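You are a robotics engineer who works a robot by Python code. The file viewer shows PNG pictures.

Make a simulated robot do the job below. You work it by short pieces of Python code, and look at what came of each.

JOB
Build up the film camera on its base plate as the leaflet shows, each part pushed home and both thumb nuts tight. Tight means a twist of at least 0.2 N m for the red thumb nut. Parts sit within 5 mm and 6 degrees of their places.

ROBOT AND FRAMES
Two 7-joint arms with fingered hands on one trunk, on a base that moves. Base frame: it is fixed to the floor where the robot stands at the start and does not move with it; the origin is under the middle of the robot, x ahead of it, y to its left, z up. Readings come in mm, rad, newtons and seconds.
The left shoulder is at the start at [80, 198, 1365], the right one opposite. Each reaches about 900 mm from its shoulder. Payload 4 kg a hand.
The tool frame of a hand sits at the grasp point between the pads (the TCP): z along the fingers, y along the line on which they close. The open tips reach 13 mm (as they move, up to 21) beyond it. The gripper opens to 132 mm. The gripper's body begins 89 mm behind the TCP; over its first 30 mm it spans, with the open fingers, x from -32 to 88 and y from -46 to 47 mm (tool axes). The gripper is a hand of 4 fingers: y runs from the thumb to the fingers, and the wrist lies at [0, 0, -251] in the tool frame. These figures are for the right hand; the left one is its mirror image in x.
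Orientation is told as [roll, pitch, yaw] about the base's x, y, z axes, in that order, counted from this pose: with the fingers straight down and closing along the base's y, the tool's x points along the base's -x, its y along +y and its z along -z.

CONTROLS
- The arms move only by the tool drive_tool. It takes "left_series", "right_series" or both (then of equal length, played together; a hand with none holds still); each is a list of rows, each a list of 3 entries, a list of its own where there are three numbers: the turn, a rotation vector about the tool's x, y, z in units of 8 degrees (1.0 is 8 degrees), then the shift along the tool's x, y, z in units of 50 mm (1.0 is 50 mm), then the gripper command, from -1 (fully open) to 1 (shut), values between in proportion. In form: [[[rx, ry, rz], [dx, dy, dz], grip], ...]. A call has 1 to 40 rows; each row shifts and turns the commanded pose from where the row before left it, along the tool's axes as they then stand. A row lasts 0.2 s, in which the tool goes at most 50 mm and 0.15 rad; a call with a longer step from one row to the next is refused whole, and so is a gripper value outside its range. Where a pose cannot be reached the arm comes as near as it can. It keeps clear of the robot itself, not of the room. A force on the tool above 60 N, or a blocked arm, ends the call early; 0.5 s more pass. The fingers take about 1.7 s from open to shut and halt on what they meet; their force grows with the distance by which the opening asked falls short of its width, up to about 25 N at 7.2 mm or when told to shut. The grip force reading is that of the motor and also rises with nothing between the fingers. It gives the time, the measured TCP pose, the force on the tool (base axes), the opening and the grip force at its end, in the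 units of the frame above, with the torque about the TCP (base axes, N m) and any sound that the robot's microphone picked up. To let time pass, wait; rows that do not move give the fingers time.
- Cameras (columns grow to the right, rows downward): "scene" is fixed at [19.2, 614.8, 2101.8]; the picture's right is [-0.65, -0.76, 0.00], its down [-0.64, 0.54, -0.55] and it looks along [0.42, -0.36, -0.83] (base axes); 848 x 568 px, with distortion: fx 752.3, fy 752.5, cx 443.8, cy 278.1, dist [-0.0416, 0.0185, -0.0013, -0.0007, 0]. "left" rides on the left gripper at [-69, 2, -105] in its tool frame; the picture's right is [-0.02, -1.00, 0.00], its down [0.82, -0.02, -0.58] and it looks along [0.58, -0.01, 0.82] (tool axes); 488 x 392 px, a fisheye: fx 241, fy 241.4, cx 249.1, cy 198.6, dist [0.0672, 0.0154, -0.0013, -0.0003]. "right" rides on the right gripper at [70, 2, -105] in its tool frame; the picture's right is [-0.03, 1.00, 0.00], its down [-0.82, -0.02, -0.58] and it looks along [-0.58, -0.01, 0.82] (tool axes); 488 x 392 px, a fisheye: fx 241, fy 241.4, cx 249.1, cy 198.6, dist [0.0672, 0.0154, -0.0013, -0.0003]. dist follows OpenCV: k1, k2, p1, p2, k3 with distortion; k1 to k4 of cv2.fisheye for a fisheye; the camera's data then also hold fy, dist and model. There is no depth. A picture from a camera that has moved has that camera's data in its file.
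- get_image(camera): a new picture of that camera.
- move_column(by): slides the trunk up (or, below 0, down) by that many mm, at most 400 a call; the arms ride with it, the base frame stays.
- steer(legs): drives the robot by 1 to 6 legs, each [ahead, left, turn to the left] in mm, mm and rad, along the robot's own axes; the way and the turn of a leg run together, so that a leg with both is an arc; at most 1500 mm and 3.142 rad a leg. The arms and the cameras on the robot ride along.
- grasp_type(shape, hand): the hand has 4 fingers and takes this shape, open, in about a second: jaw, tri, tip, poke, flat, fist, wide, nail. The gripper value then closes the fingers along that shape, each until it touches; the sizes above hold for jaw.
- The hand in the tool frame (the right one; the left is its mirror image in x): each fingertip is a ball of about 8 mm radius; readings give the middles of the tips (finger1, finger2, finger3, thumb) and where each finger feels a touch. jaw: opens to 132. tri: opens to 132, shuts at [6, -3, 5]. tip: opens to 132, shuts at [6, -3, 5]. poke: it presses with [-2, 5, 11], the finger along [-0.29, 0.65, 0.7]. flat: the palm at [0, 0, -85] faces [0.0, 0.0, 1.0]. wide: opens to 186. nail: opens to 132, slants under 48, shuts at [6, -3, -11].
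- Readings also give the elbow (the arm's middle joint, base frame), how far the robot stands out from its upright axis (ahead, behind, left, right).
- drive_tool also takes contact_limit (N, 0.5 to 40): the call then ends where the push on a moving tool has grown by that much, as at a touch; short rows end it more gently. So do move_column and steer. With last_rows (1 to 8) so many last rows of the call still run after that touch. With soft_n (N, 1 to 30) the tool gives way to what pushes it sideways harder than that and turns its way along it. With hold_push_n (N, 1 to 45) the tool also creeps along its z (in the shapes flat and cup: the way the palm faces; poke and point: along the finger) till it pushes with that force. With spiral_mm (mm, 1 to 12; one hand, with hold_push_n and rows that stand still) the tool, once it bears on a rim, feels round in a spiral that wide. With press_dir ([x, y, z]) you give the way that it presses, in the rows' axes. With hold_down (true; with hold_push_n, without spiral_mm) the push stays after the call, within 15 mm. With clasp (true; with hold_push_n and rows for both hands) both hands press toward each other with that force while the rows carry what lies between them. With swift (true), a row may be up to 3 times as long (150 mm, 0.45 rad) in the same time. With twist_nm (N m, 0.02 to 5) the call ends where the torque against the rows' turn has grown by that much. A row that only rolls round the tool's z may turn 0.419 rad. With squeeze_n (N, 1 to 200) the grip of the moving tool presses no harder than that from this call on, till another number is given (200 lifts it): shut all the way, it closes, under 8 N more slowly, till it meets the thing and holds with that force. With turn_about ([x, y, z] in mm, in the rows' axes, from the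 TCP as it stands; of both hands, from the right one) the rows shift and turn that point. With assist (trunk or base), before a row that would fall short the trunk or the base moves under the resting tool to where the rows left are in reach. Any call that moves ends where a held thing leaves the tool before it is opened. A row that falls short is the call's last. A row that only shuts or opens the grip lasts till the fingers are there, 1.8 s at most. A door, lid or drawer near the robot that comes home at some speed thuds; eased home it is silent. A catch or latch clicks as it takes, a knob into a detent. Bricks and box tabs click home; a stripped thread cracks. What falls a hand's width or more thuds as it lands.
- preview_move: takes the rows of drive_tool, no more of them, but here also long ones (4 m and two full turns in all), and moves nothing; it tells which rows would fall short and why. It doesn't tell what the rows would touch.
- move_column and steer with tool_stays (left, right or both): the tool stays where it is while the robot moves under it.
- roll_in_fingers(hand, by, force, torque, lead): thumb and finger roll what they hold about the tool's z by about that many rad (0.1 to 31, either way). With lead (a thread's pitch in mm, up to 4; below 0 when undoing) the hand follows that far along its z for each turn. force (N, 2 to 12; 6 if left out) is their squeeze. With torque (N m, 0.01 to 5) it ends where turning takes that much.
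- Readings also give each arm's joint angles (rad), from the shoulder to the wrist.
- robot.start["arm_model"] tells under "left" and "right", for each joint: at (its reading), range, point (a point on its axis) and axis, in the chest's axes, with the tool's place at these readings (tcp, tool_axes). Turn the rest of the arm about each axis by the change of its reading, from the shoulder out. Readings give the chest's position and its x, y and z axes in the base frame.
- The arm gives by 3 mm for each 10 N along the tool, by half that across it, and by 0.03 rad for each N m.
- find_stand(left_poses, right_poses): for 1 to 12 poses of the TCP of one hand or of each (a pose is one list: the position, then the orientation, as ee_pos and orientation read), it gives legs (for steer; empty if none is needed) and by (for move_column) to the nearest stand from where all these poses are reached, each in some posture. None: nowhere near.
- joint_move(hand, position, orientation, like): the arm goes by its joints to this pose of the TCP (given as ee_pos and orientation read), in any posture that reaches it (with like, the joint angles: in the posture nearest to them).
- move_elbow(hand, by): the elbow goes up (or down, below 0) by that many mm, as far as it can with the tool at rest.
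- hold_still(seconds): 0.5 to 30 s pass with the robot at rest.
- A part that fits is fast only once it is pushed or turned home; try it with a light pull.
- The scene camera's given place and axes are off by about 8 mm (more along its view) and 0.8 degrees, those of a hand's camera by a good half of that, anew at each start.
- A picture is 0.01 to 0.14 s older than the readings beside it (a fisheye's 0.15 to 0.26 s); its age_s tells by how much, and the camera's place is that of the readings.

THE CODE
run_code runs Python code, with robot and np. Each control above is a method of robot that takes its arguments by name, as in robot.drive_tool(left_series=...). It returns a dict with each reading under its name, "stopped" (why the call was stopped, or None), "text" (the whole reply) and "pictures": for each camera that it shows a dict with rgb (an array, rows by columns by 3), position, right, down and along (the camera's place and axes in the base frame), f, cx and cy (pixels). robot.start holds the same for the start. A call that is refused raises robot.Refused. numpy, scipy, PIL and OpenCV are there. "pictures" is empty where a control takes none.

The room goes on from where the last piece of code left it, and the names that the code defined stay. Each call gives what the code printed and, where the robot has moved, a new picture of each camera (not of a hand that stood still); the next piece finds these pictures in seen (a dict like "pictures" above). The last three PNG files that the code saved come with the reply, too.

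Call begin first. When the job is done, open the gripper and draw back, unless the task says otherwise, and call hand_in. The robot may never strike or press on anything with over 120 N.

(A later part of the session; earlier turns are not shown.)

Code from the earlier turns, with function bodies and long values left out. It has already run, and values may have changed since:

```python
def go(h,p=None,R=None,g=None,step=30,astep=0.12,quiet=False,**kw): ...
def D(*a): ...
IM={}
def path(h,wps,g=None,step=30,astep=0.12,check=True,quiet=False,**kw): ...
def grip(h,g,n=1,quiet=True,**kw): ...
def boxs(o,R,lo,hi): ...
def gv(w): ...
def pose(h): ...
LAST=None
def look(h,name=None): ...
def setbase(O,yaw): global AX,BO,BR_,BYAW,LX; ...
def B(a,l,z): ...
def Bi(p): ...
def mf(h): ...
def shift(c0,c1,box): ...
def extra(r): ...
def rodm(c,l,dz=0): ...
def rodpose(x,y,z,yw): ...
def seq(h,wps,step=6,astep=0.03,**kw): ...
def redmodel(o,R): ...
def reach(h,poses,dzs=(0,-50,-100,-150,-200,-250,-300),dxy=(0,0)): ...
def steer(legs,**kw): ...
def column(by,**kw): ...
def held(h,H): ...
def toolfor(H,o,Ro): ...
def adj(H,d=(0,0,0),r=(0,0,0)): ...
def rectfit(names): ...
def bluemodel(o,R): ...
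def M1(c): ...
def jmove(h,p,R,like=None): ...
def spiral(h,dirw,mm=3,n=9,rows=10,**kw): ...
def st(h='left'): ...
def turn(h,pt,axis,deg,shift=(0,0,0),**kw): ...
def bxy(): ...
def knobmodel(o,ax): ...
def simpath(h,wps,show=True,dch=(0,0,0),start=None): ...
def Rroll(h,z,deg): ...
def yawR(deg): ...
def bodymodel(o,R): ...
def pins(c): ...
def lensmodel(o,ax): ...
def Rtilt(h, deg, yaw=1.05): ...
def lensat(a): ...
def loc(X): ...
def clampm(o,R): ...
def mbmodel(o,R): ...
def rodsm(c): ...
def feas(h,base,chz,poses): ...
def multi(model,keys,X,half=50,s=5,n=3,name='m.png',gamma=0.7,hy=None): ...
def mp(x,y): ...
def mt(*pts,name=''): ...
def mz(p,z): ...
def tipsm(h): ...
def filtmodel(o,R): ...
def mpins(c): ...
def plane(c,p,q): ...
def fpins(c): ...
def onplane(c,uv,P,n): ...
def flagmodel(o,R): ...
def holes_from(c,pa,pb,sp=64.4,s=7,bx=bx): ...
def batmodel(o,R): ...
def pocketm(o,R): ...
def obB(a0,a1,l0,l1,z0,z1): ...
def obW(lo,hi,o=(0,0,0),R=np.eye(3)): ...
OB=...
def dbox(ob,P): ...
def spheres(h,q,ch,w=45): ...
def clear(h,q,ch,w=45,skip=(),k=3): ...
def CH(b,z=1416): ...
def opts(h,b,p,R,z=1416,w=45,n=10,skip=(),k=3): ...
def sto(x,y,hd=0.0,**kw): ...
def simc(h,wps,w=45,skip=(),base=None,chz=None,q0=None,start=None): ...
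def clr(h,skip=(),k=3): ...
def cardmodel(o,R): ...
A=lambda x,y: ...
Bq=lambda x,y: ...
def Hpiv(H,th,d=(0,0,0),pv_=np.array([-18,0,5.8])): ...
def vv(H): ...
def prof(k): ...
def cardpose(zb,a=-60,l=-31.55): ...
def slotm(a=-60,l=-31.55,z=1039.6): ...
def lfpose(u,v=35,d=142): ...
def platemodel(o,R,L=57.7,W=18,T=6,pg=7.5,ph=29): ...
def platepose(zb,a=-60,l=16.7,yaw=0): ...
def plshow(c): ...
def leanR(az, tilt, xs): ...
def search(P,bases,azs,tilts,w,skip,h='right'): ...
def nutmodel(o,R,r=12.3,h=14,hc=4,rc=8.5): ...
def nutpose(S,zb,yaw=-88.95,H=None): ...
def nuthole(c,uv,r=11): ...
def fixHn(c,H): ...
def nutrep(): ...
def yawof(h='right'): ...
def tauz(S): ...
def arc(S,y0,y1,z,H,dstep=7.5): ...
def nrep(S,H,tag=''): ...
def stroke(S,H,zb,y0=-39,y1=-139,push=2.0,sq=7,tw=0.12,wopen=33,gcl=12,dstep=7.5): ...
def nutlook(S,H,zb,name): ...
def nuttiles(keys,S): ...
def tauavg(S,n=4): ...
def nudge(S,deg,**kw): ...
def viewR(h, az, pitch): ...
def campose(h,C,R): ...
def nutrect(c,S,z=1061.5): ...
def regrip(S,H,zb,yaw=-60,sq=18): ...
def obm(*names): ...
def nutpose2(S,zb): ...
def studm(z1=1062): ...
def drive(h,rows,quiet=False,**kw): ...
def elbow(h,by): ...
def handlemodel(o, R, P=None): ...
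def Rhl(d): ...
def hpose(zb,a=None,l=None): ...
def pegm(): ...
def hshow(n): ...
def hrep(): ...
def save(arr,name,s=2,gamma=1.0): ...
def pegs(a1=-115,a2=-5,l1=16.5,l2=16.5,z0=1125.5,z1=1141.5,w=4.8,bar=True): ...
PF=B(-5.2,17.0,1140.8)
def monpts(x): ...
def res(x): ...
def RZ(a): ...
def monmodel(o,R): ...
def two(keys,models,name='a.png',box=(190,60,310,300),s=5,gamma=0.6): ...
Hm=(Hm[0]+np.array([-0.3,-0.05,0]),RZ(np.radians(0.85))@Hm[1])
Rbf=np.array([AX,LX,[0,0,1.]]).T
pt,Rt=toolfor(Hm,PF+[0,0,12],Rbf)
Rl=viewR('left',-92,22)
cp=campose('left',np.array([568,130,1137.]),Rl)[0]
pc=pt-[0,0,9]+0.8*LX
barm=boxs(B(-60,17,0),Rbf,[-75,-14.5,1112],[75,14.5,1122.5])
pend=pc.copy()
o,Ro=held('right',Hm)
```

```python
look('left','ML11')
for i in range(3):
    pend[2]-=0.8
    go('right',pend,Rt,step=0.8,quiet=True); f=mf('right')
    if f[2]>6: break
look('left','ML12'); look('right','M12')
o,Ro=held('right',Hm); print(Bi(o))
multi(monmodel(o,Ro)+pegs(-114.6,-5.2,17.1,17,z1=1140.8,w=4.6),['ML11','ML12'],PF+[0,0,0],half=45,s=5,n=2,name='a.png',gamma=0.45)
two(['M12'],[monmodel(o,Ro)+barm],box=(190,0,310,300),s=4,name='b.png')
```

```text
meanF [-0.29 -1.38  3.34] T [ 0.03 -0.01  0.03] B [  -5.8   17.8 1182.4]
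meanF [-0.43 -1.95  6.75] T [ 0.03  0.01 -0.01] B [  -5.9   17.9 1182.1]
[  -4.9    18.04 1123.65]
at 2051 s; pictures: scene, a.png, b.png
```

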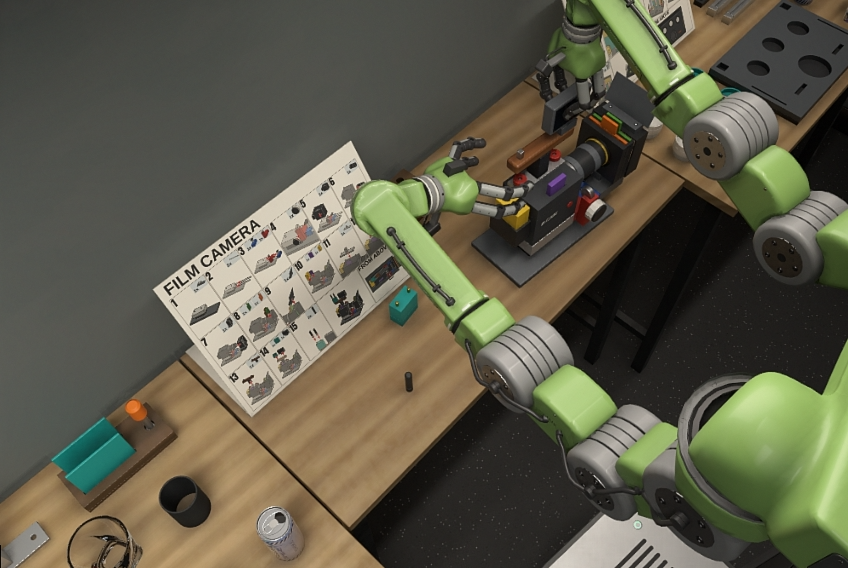

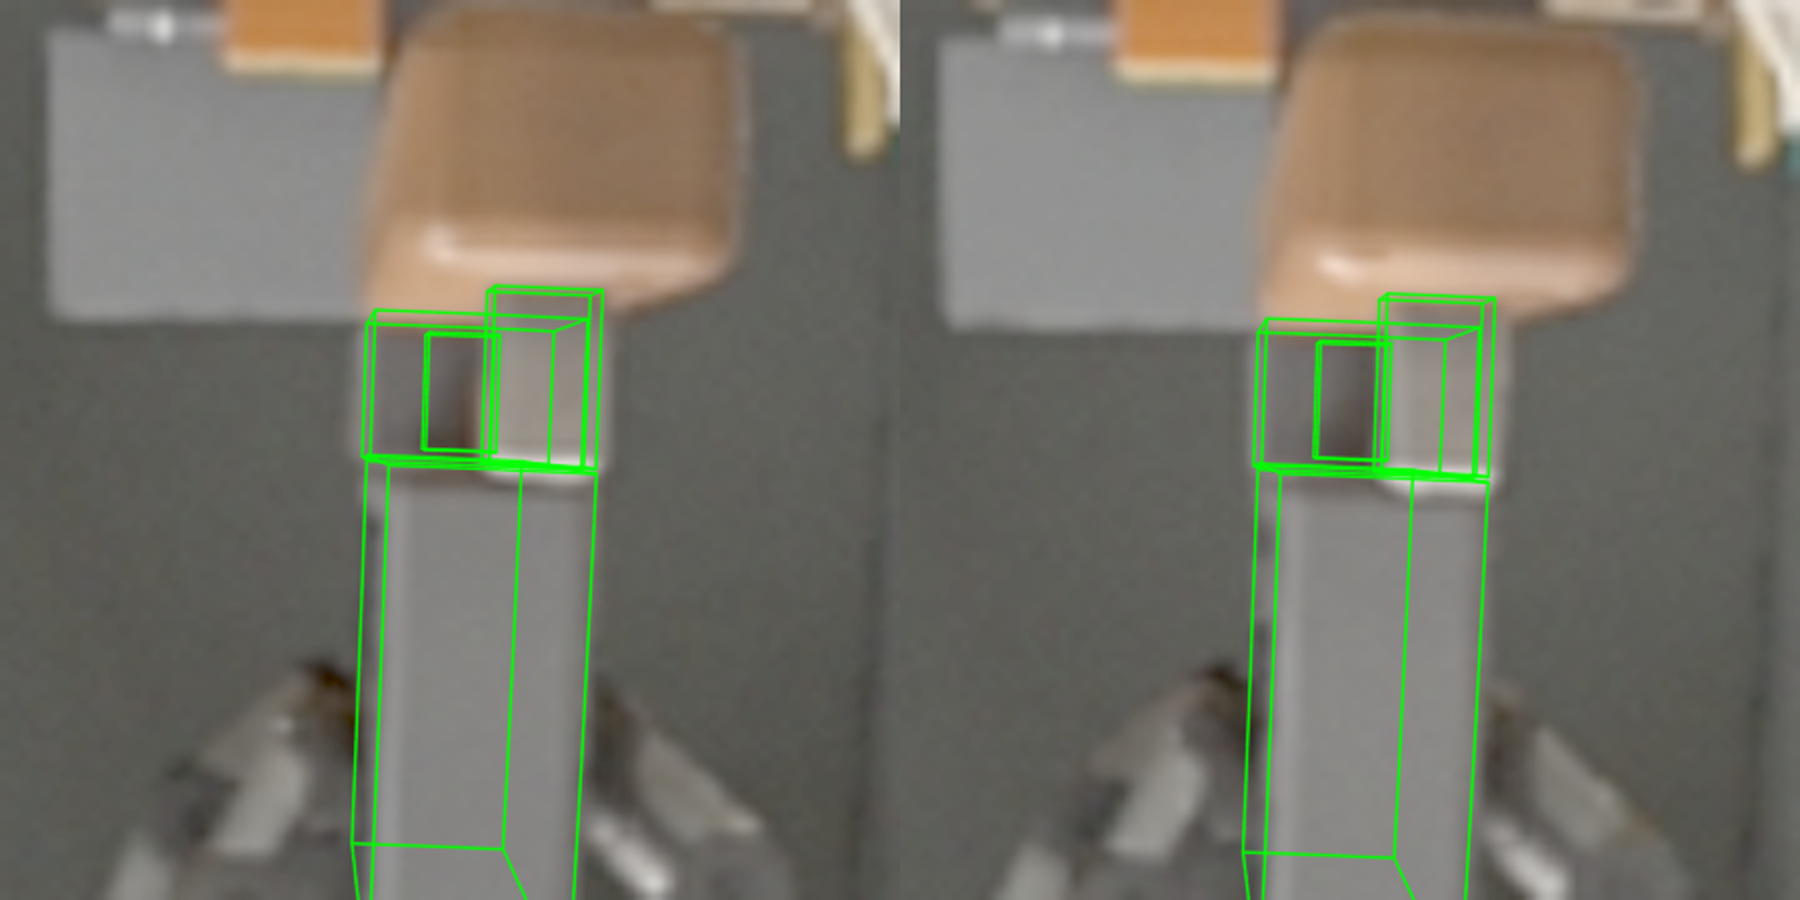

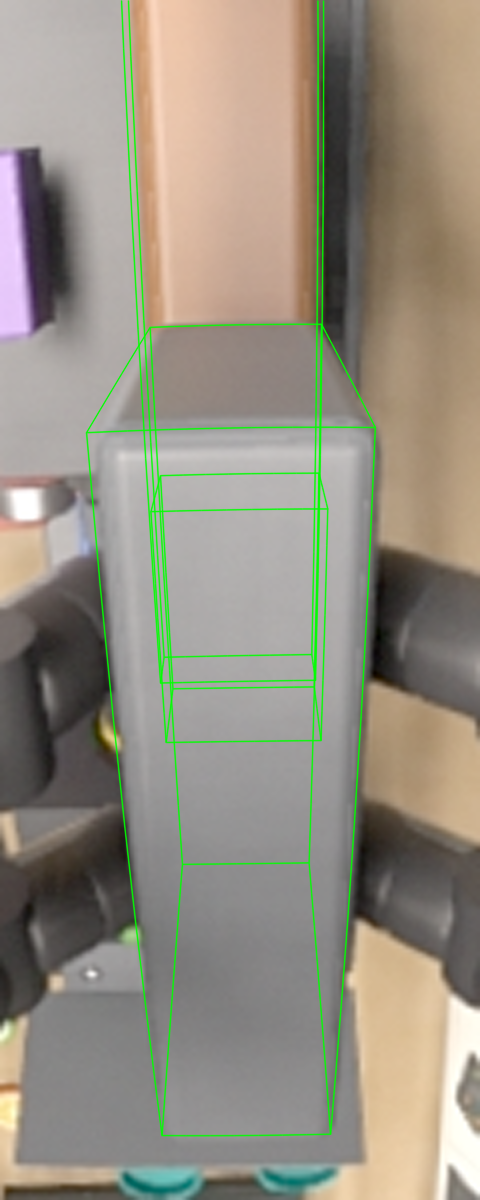

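```python
pend[2]=1183.3
go('right',pend,Rt,step=1,quiet=True); mf('right')
grip('right',gv(34),2); grip('right',gv(60),1)
look('right','M13')
pu=pend.copy(); pu[2]=1240
go('right',pu,Rt,step=10,contact_limit=4); look('right','M14'); look('left','ML14')
Omf=B(-5.2,17.2,1124.8)
OB['mon']=(B(-5.2,17.2,0),Rbf,np.array([-48,-12,1125.]),np.array([48,12,1205.]))
multi(monmodel(Omf,Rbf),['M14','ML14'],Omf+[0,0,40],half=80,s=2.5 if False else 3,n=2,name='a.png',gamma=0.55)
```

```text
meanF [-0.32 -1.84  5.77] T [ 0.03  0.   -0.01] B [  -5.4   17.8 1183.6]
right t 2058.0 p [ 592.3 -179.7 1236.4] z [-0.001, 0.0, -1.0] x [-0.032, 0.999, 0.0] F [-0.1 -0.6  0.3] T [ 0.   -0.01  0.03] open 59.5 gf 0.0 stop None
at 2059 s; pictures: scene, right, a.png
```

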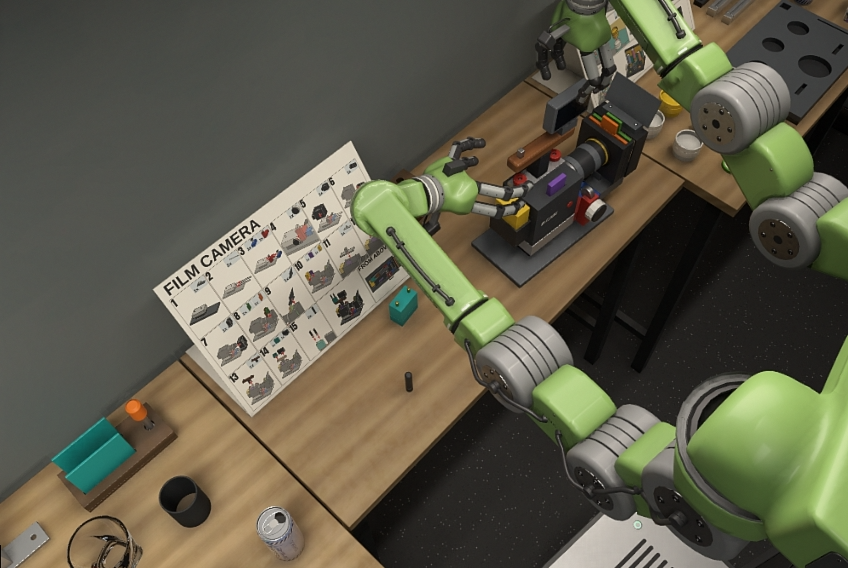

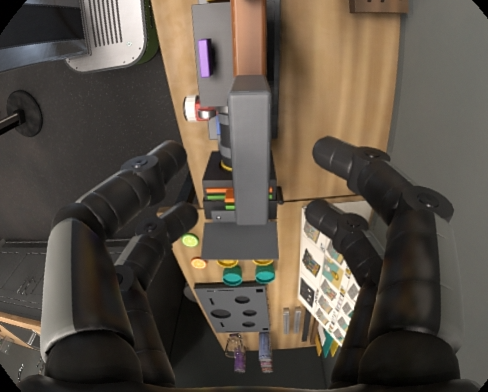

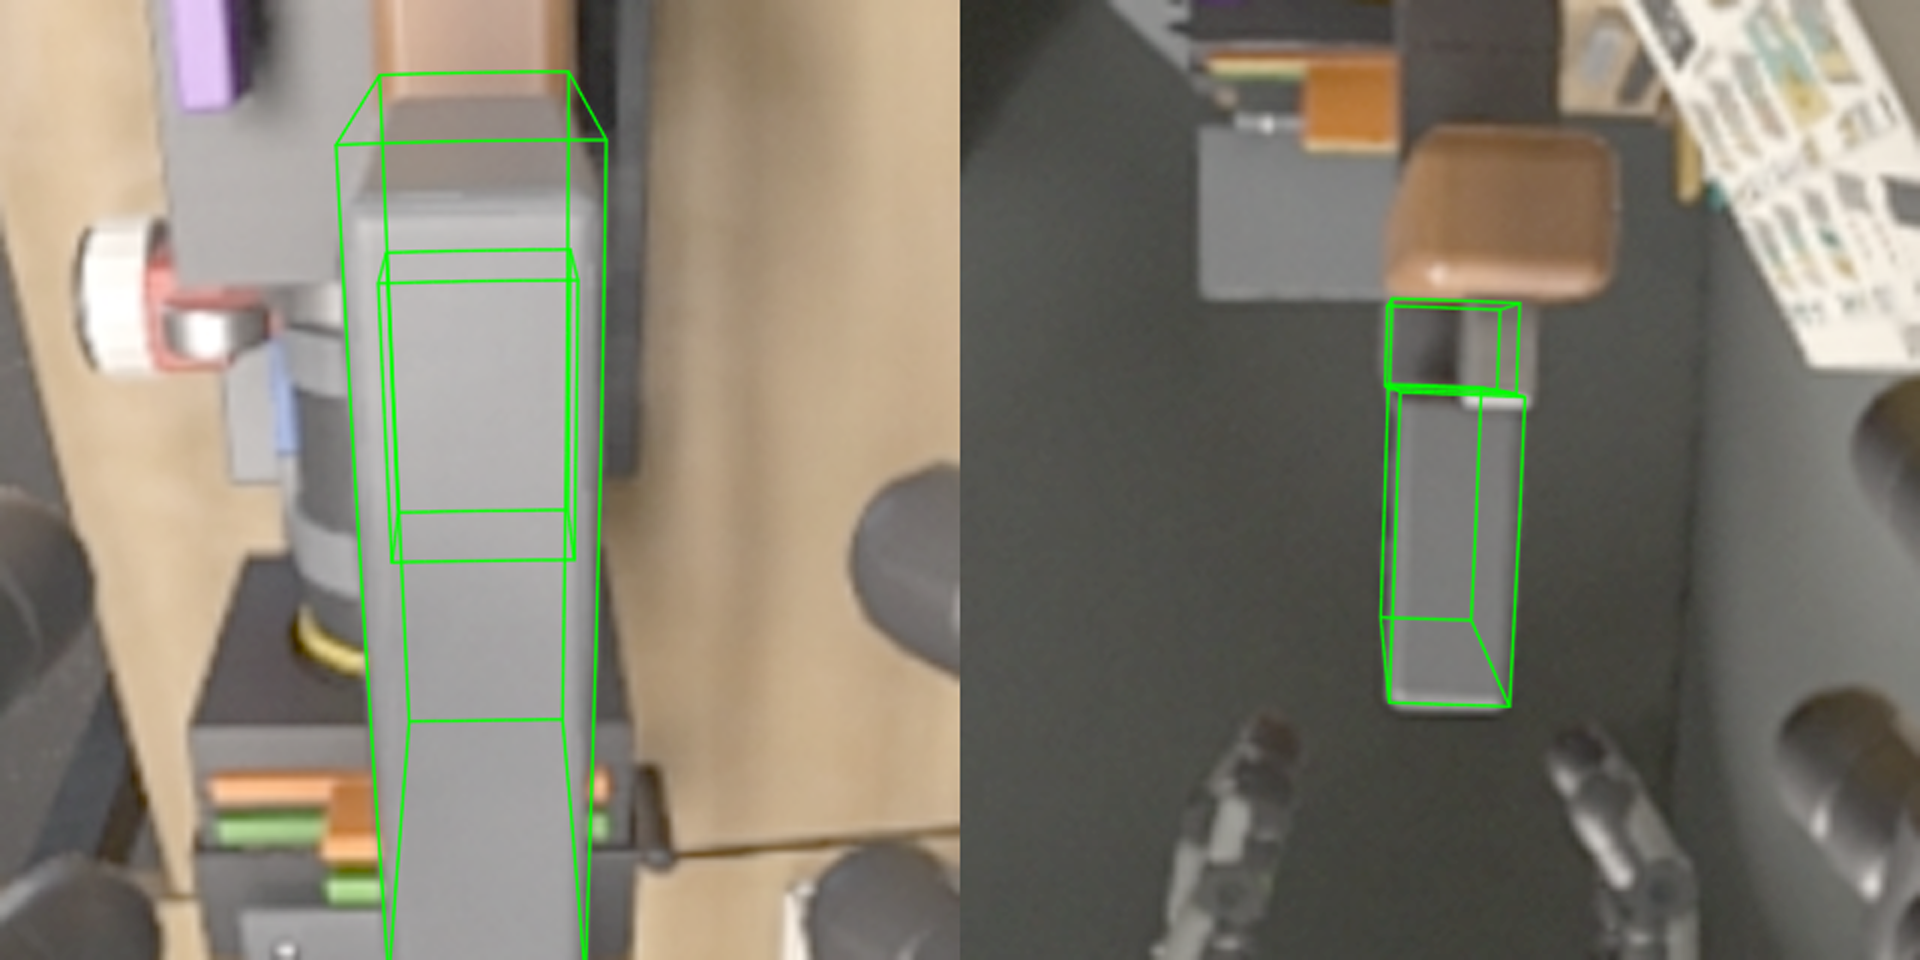

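```python
look('right','M15'); look('left','ML15')
go('right',B(-70,17,1232),Rt,step=15); look('right','M16')
mod=monmodel(Omf,Rbf)+barm+pegs(-114.6,-5.2,17.1,17,z1=1140.8,w=4.6)
two(['M13','M15','M16'],[mod,mod,mod],box=(190,0,310,300),s=5,name='a.png')
two(['ML10','ML15'],[mod,mod],box=(230,50,330,230),s=8,name='b.png',gamma=0.5)
```

```text
right t 2061.6 p [ 591.3 -114.8 1232.2] z [-0.001, -0.0, -1.0] x [-0.032, 0.999, -0.0] F [ 0.2  0.6 -1.1] T [ 0.02 -0.05  0.04] open 59.5 gf 0.0 stop None
at 2062 s; pictures: scene, right, a.png, b.png
```

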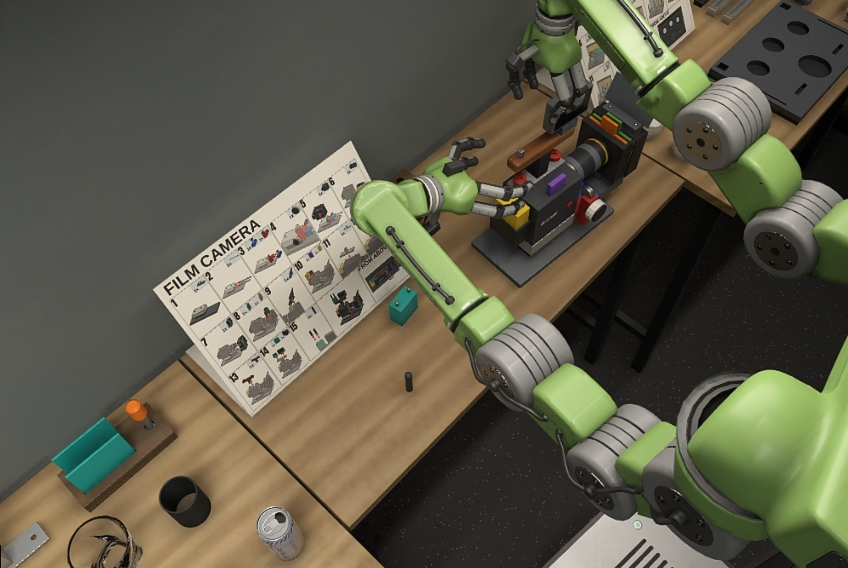

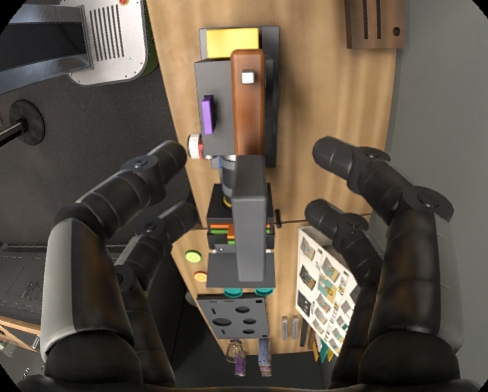

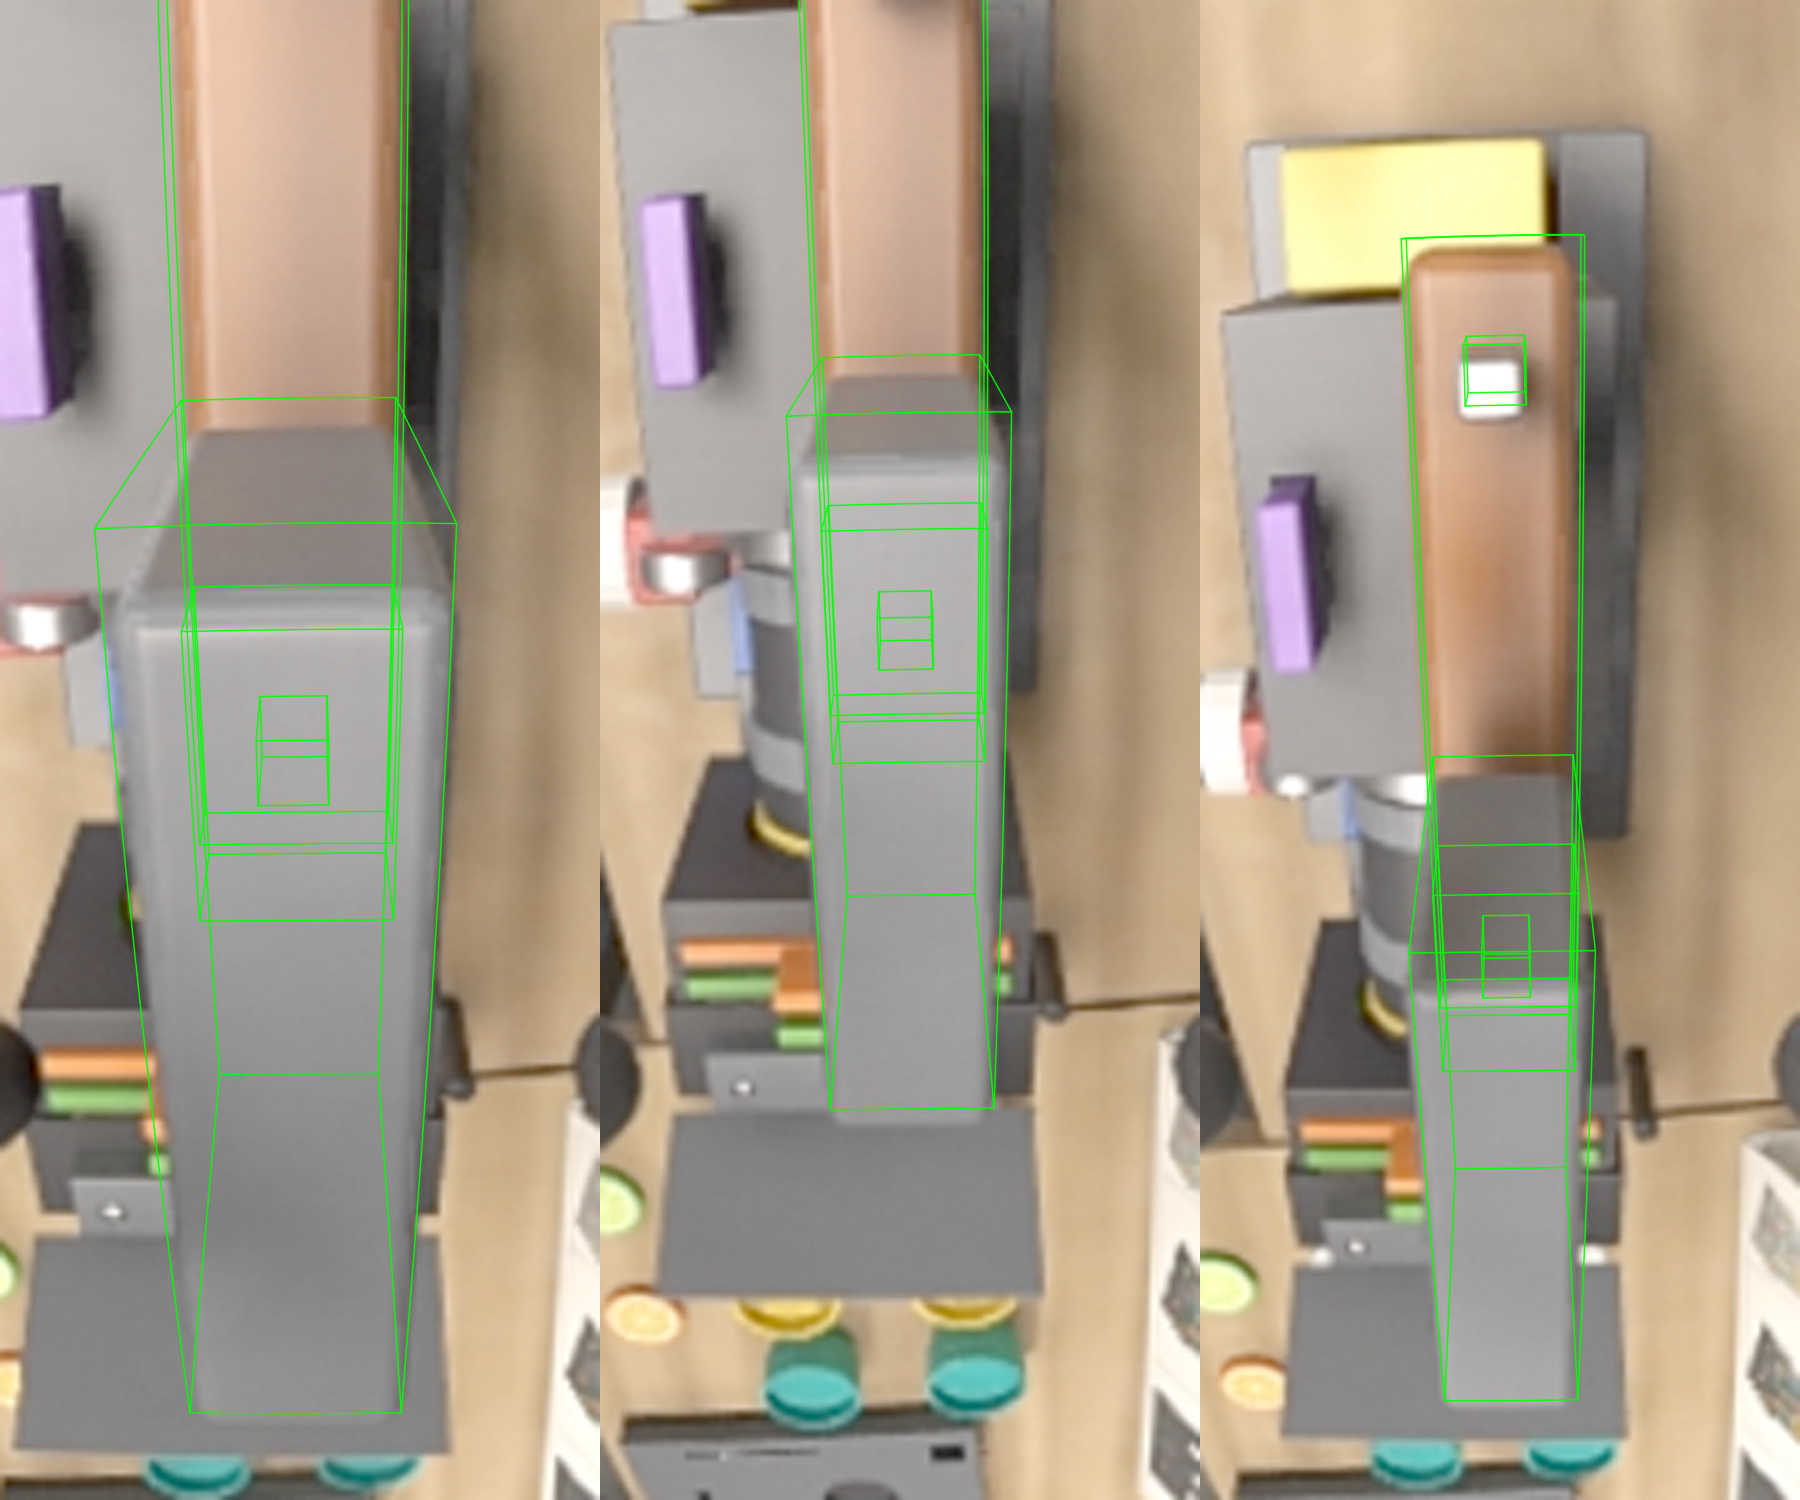

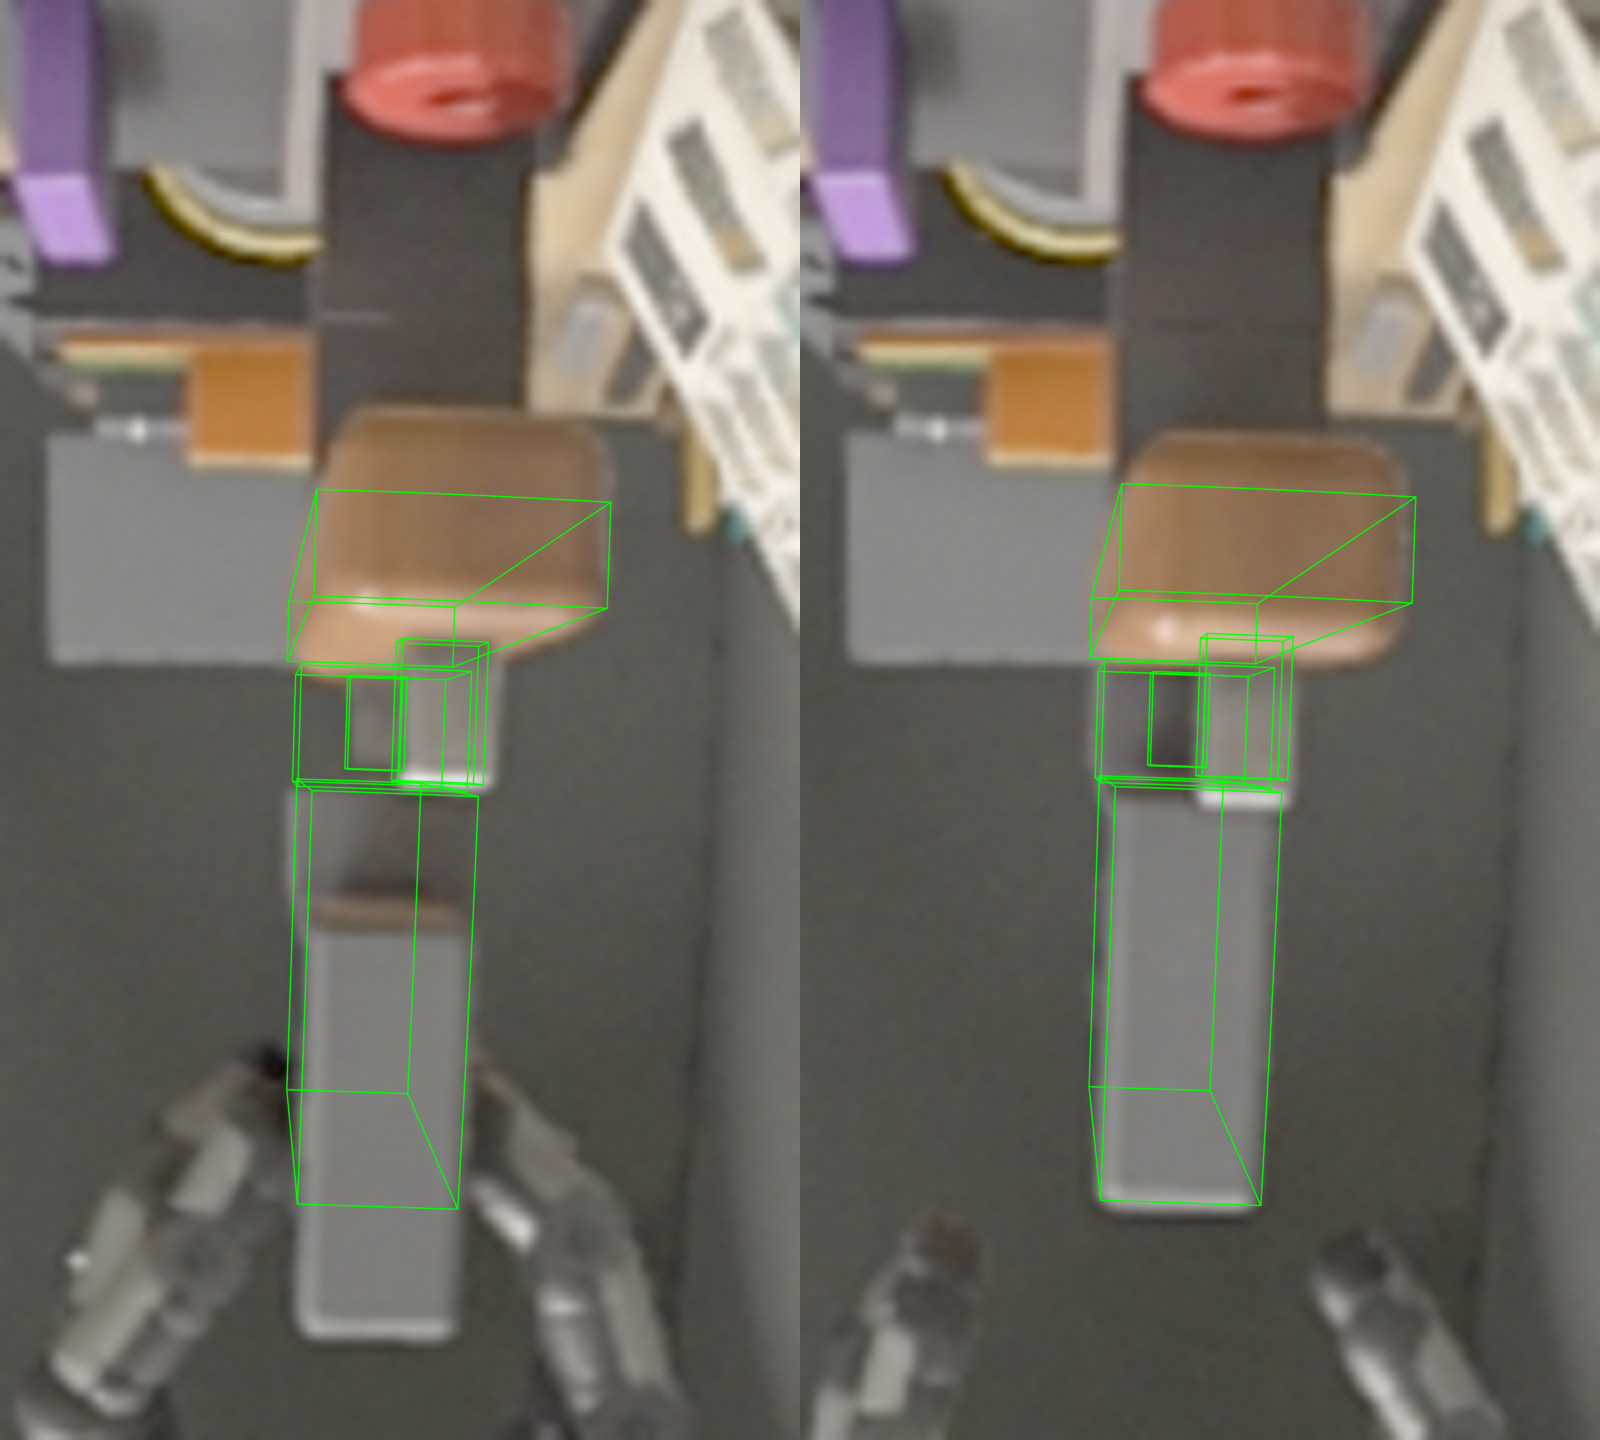

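```python
import dis
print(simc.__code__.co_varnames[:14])
Rs=viewR('right',15,15); print(Rs.round(2))
ps=campose('right',np.array([400,-120,1145.]),Rs)[0]; print(ps)
db=np.array([68,-120,0.])
pr,Rr=pose('right'); pl,Rl=pose('left')
print('right, at the present base')
wr=[(np.array([520,-100,1215.]),D(0,0,-60)),(np.array([470,-60,1150.]),D(0,0,0)),(ps-db+[0,-60,0],Rs)]
simc('right',wr,w=90)
print('left')
wl=[(pl+[-10,120,10],Rl),(np.array([540,300,1100.]),D(0,0,104.6))]
simc('left',wl,w=96)
```

```text
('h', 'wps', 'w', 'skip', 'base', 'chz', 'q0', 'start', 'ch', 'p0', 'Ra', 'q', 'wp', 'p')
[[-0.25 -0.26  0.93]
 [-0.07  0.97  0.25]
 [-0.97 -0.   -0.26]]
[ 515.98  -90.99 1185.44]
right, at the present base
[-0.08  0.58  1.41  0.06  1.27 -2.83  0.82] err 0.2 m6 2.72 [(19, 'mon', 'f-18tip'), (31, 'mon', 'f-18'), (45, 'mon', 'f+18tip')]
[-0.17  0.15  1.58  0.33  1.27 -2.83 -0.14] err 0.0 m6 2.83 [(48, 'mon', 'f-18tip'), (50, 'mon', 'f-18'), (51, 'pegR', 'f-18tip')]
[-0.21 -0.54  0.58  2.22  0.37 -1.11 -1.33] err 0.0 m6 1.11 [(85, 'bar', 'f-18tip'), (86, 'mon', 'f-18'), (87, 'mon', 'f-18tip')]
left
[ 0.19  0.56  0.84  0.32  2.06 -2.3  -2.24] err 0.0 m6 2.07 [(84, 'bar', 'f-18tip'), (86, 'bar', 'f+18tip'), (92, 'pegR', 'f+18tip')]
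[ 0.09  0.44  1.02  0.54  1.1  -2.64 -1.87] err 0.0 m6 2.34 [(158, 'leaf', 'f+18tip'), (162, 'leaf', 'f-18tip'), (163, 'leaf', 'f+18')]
at 2062 s; pictures: none, as the robot has not moved
```

```python
path('left',wl,g=gv(110))
wr=[(np.array([520,-110,1222.]),D(0,0,-80)),(np.array([470,-70,1150.]),D(0,0,0)),(ps-db+[-25,-60,0],Rs)]
simc('right',wr,w=60)
path('right',wr)
print(clr('right'),clr('left'))
```

```text
left t 2066.4 p [ 540.4  300.4 1099.5] z [0.001, 0.001, -1.0] x [0.25, -0.968, -0.0] F [-0.6  0.4 -0.2] T [-0.02  0.   -0.01] open 106.8 gf 0.1 stop None
[-0.06  0.57  1.43  0.06  1.27 -2.83  1.15] err 1.2 m6 2.75 [(10, 'mon', 'f-18tip'), (25, 'mon', 'f-18'), (37, 'mon', 'f+18tip')]
[-0.15  0.12  1.57  0.37  1.27 -2.83 -0.16] err 0.0 m6 2.83 [(22, 'mon', 'f-18tip'), (26, 'mon', 'f-18'), (56, 'mon', 'f+18tip')]
[-0.24 -0.61  0.52  2.31  0.32 -1.06 -1.31] err 0.0 m6 1.06 [(87, 'bar', 'f-18tip'), (87, 'mon', 'f-18'), (91, 'card', 'f-18tip')]
right t 2073.0 p [ 423.   -30.2 1185. ] z [0.934, 0.249, -0.258] x [-0.25, -0.064, -0.966] F [-0.4 -0.1 -0.5] T [-0.02 -0.01  0.  ] open 59.6 gf 0.1 stop None
right [-0.24 -0.73  0.73  2.2   0.32 -1.04 -1.32] [(143, 'bar', 'f+18tip'), (144, 'card', 'f+18tip'), (147, 'mon', 'f-18tip')]
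left [ 0.09  0.43  1.07  0.48  1.05 -2.59 -1.92] [(155, 'leaf', 'f+18tip'), (159, 'leaf', 'f-18tip'), (162, 'leaf', 'f+18')]
None None
at 2073 s; pictures: scene, right, left
```

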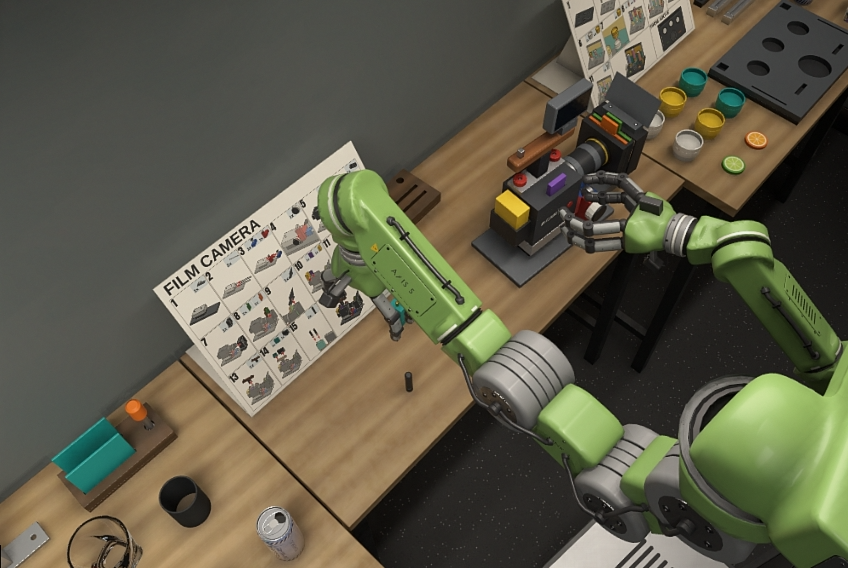

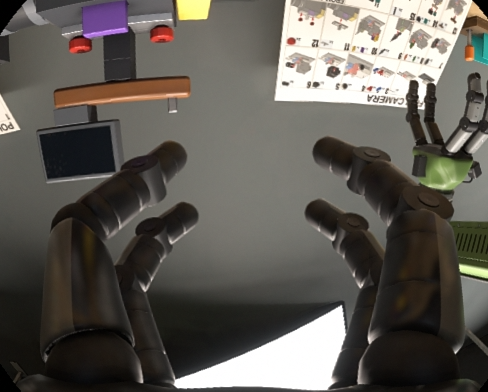

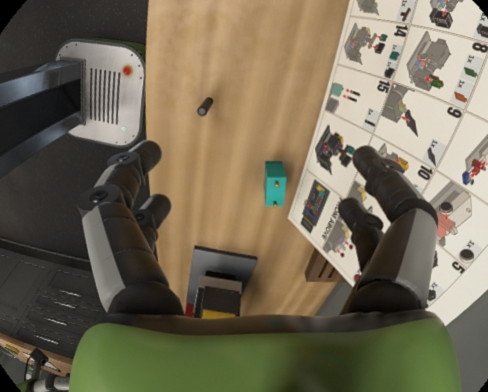

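```python
look('left','TE0'); look('right','SV2')
print(LAST.get('right_elbow'),LAST.get('left_elbow'))
sto(-10,-60)
grip('right',gv(100),1)
for h in ('left','right'): print(h,pose(h)[0].round(1)); clr(h)
look('left','TE1'); look('right','SV3')
save(IM['SV3']['rgb'],'a.png',3,0.7)
```

```text
[-72.4, -155.1, 1105.6] [241.5, 274.9, 1264.1]
base [-6.7, -56.8, -0.001] chest [-3.8, -61.2, 1393.9] stop None
left t 2075.9 p [ 609.3  181.8 1098.8] z [0.002, 0.005, -1.0] x [0.25, -0.968, -0.004] F [0.2 0.1 0.4] T [ 0.   -0.02 -0.01] open 106.8 gf 0.1 stop None
right t 2075.9 p [ 495.6 -149.7 1184.9] z [0.931, 0.258, -0.259] x [-0.251, -0.063, -0.966] F [-0.3 -0.9  0.1] T [ 0.   -0.01  0.01] open 59.6 gf 0.0 stop None
left [ 609.3  181.8 1098.8]
left [ 0.08  0.43  1.06  0.48  1.05 -2.59 -1.92] [(108, 'leaf', 'f+18tip'), (112, 'leaf', 'f-18tip'), (115, 'leaf', 'f+18')]
right [ 494.5 -148.3 1184.5]
right [-0.24 -0.73  0.73  2.2   0.31 -1.04 -1.32] [(56, 'mon', 'f-18tip'), (65, 'mon', 'f+18tip'), (71, 'mon', 'f-18')]
at 2078 s; pictures: scene, right, left, a.png
```

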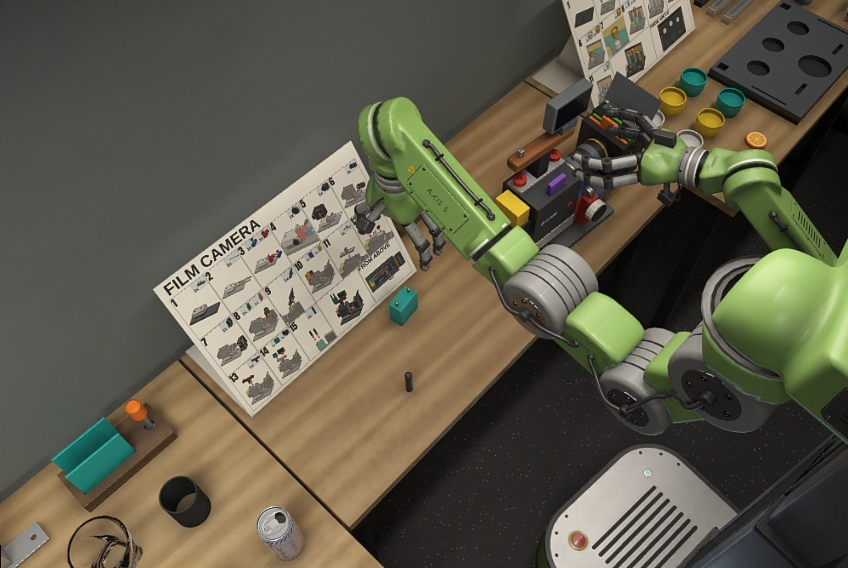

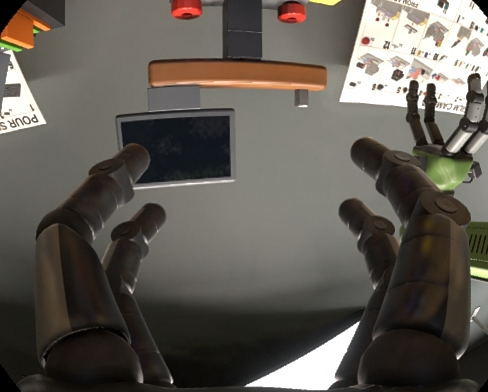

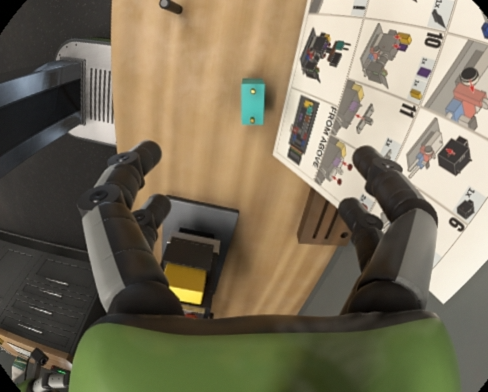

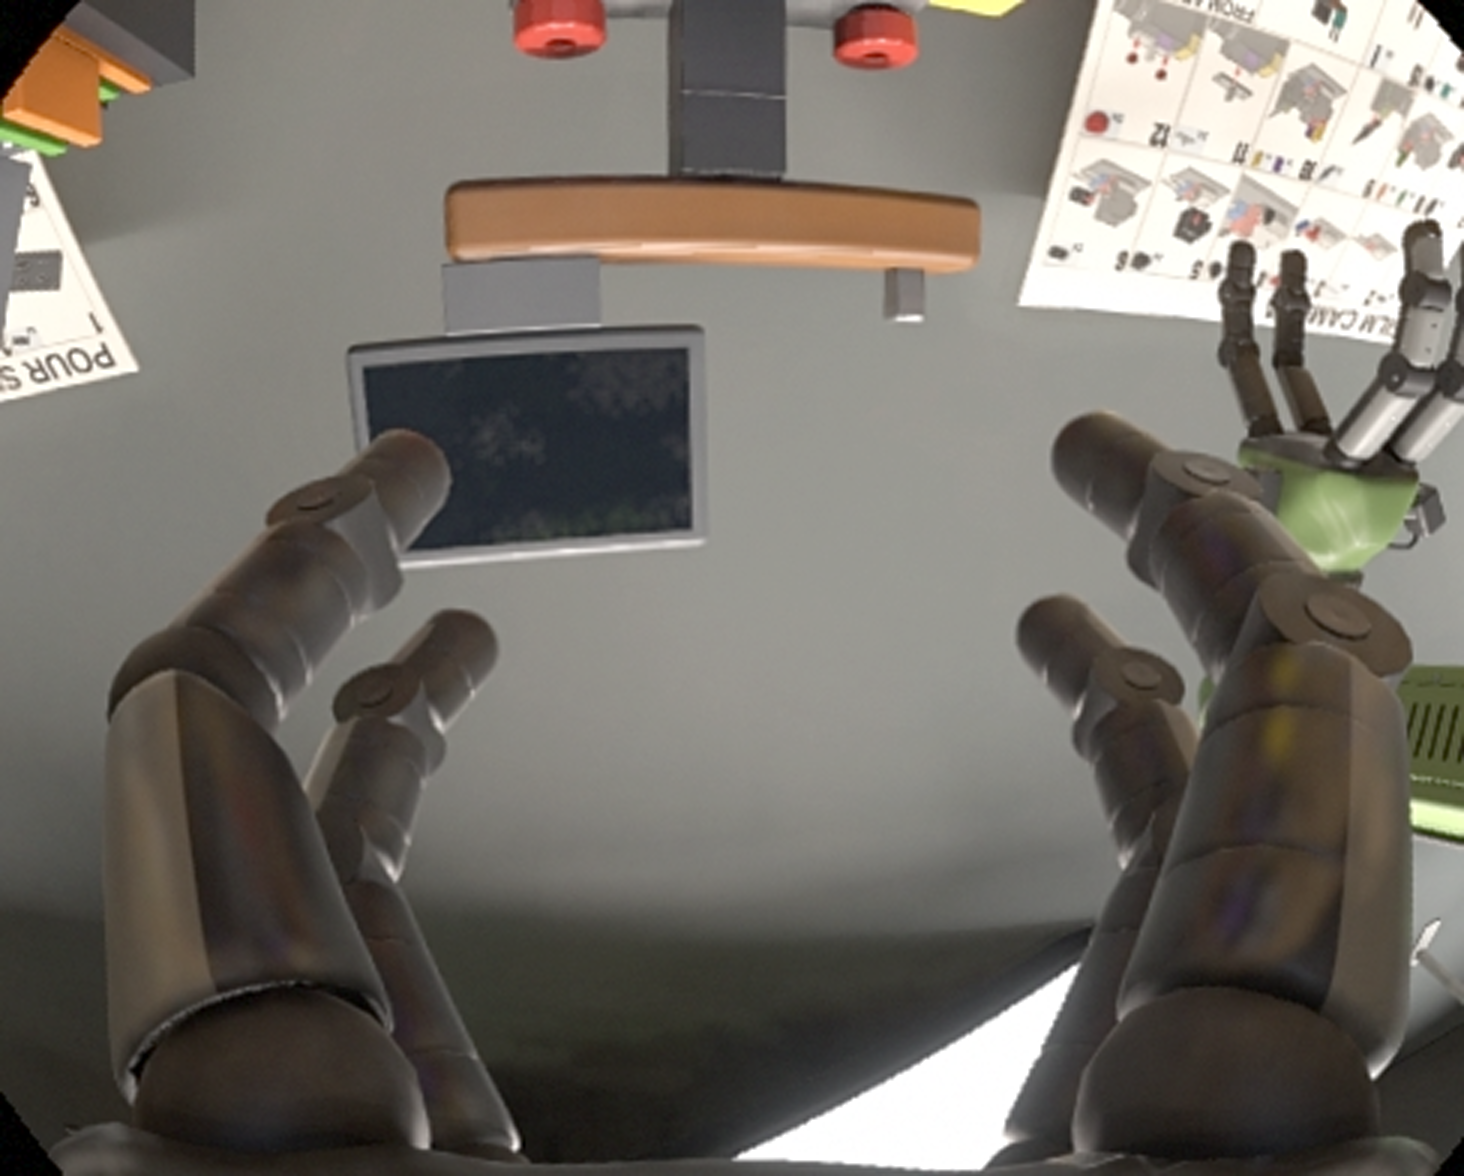

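```python
Rte=D(0,0,104.6)
wl=[(np.array([600,205,990.]),Rte),(np.array([560,180,985.]),D(0,0,165)),(np.array([590,130,1000.]),D(0,0,215))]
simc('left',wl,w=100)
```

```text
[ 0.13  0.36  0.77  0.7   0.85 -2.31 -2.17] err 0.0 m6 2.31 [(60, 'leaf', 'f+18tip'), (62, 'teal', 'f+18tip'), (62, 'teal', 'f-18tip')]
[ 0.09  0.09  1.09  0.64  0.83 -2.29 -1.08] err 0.0 m6 2.29 [(50, 'teal', 'f+18tip'), (57, 'teal', 'f-18tip'), (64, 'leaf', 'f+18tip')]
[-0.02  0.23  1.13  0.4   0.77 -2.19 -0.18] err 0.0 m6 2.19 [(52, 'teal', 'f+18tip'), (61, 'teal', 'f-18tip'), (69, 'teal', 'f+18')]
at 2078 s; pictures: none, as the robot has not moved
```

```python
for i,(p_,R_) in enumerate(wl):
    go('left',p_,R_); look('left','TE%d'%(i+2))
save(IM['TE2']['rgb'][40:280,130:370],'a.png',5,0.8);save(IM['TE3']['rgb'][40:280,130:370],'b.png',5,0.8);save(IM['TE4']['rgb'][40:280,130:370],'c.png',5,0.8)
```

```text
left t 2079.9 p [600.3 206.  990.3] z [0.0, -0.001, -1.0] x [0.252, -0.968, 0.001] F [-1.1 -0.4  0.5] T [-0.01  0.01  0.04] open 106.9 gf 0.1 stop None
left t 2082.5 p [560.  179.8 985.1] z [0.001, 0.001, -1.0] x [0.966, -0.257, 0.001] F [ 0.5 -0.2 -0.2] T [0.02 0.   0.  ] open 106.9 gf 0.2 stop None
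left t 2085.1 p [ 589.8  130.  1000.2] z [-0.007, -0.001, -1.0] x [0.817, 0.576, -0.007] F [-0.2  0.  -0.1] T [-0.01  0.    0.02] open 106.9 gf 0.1 stop None
at 2086 s; pictures: scene, left, a.png, b.png, c.png
```

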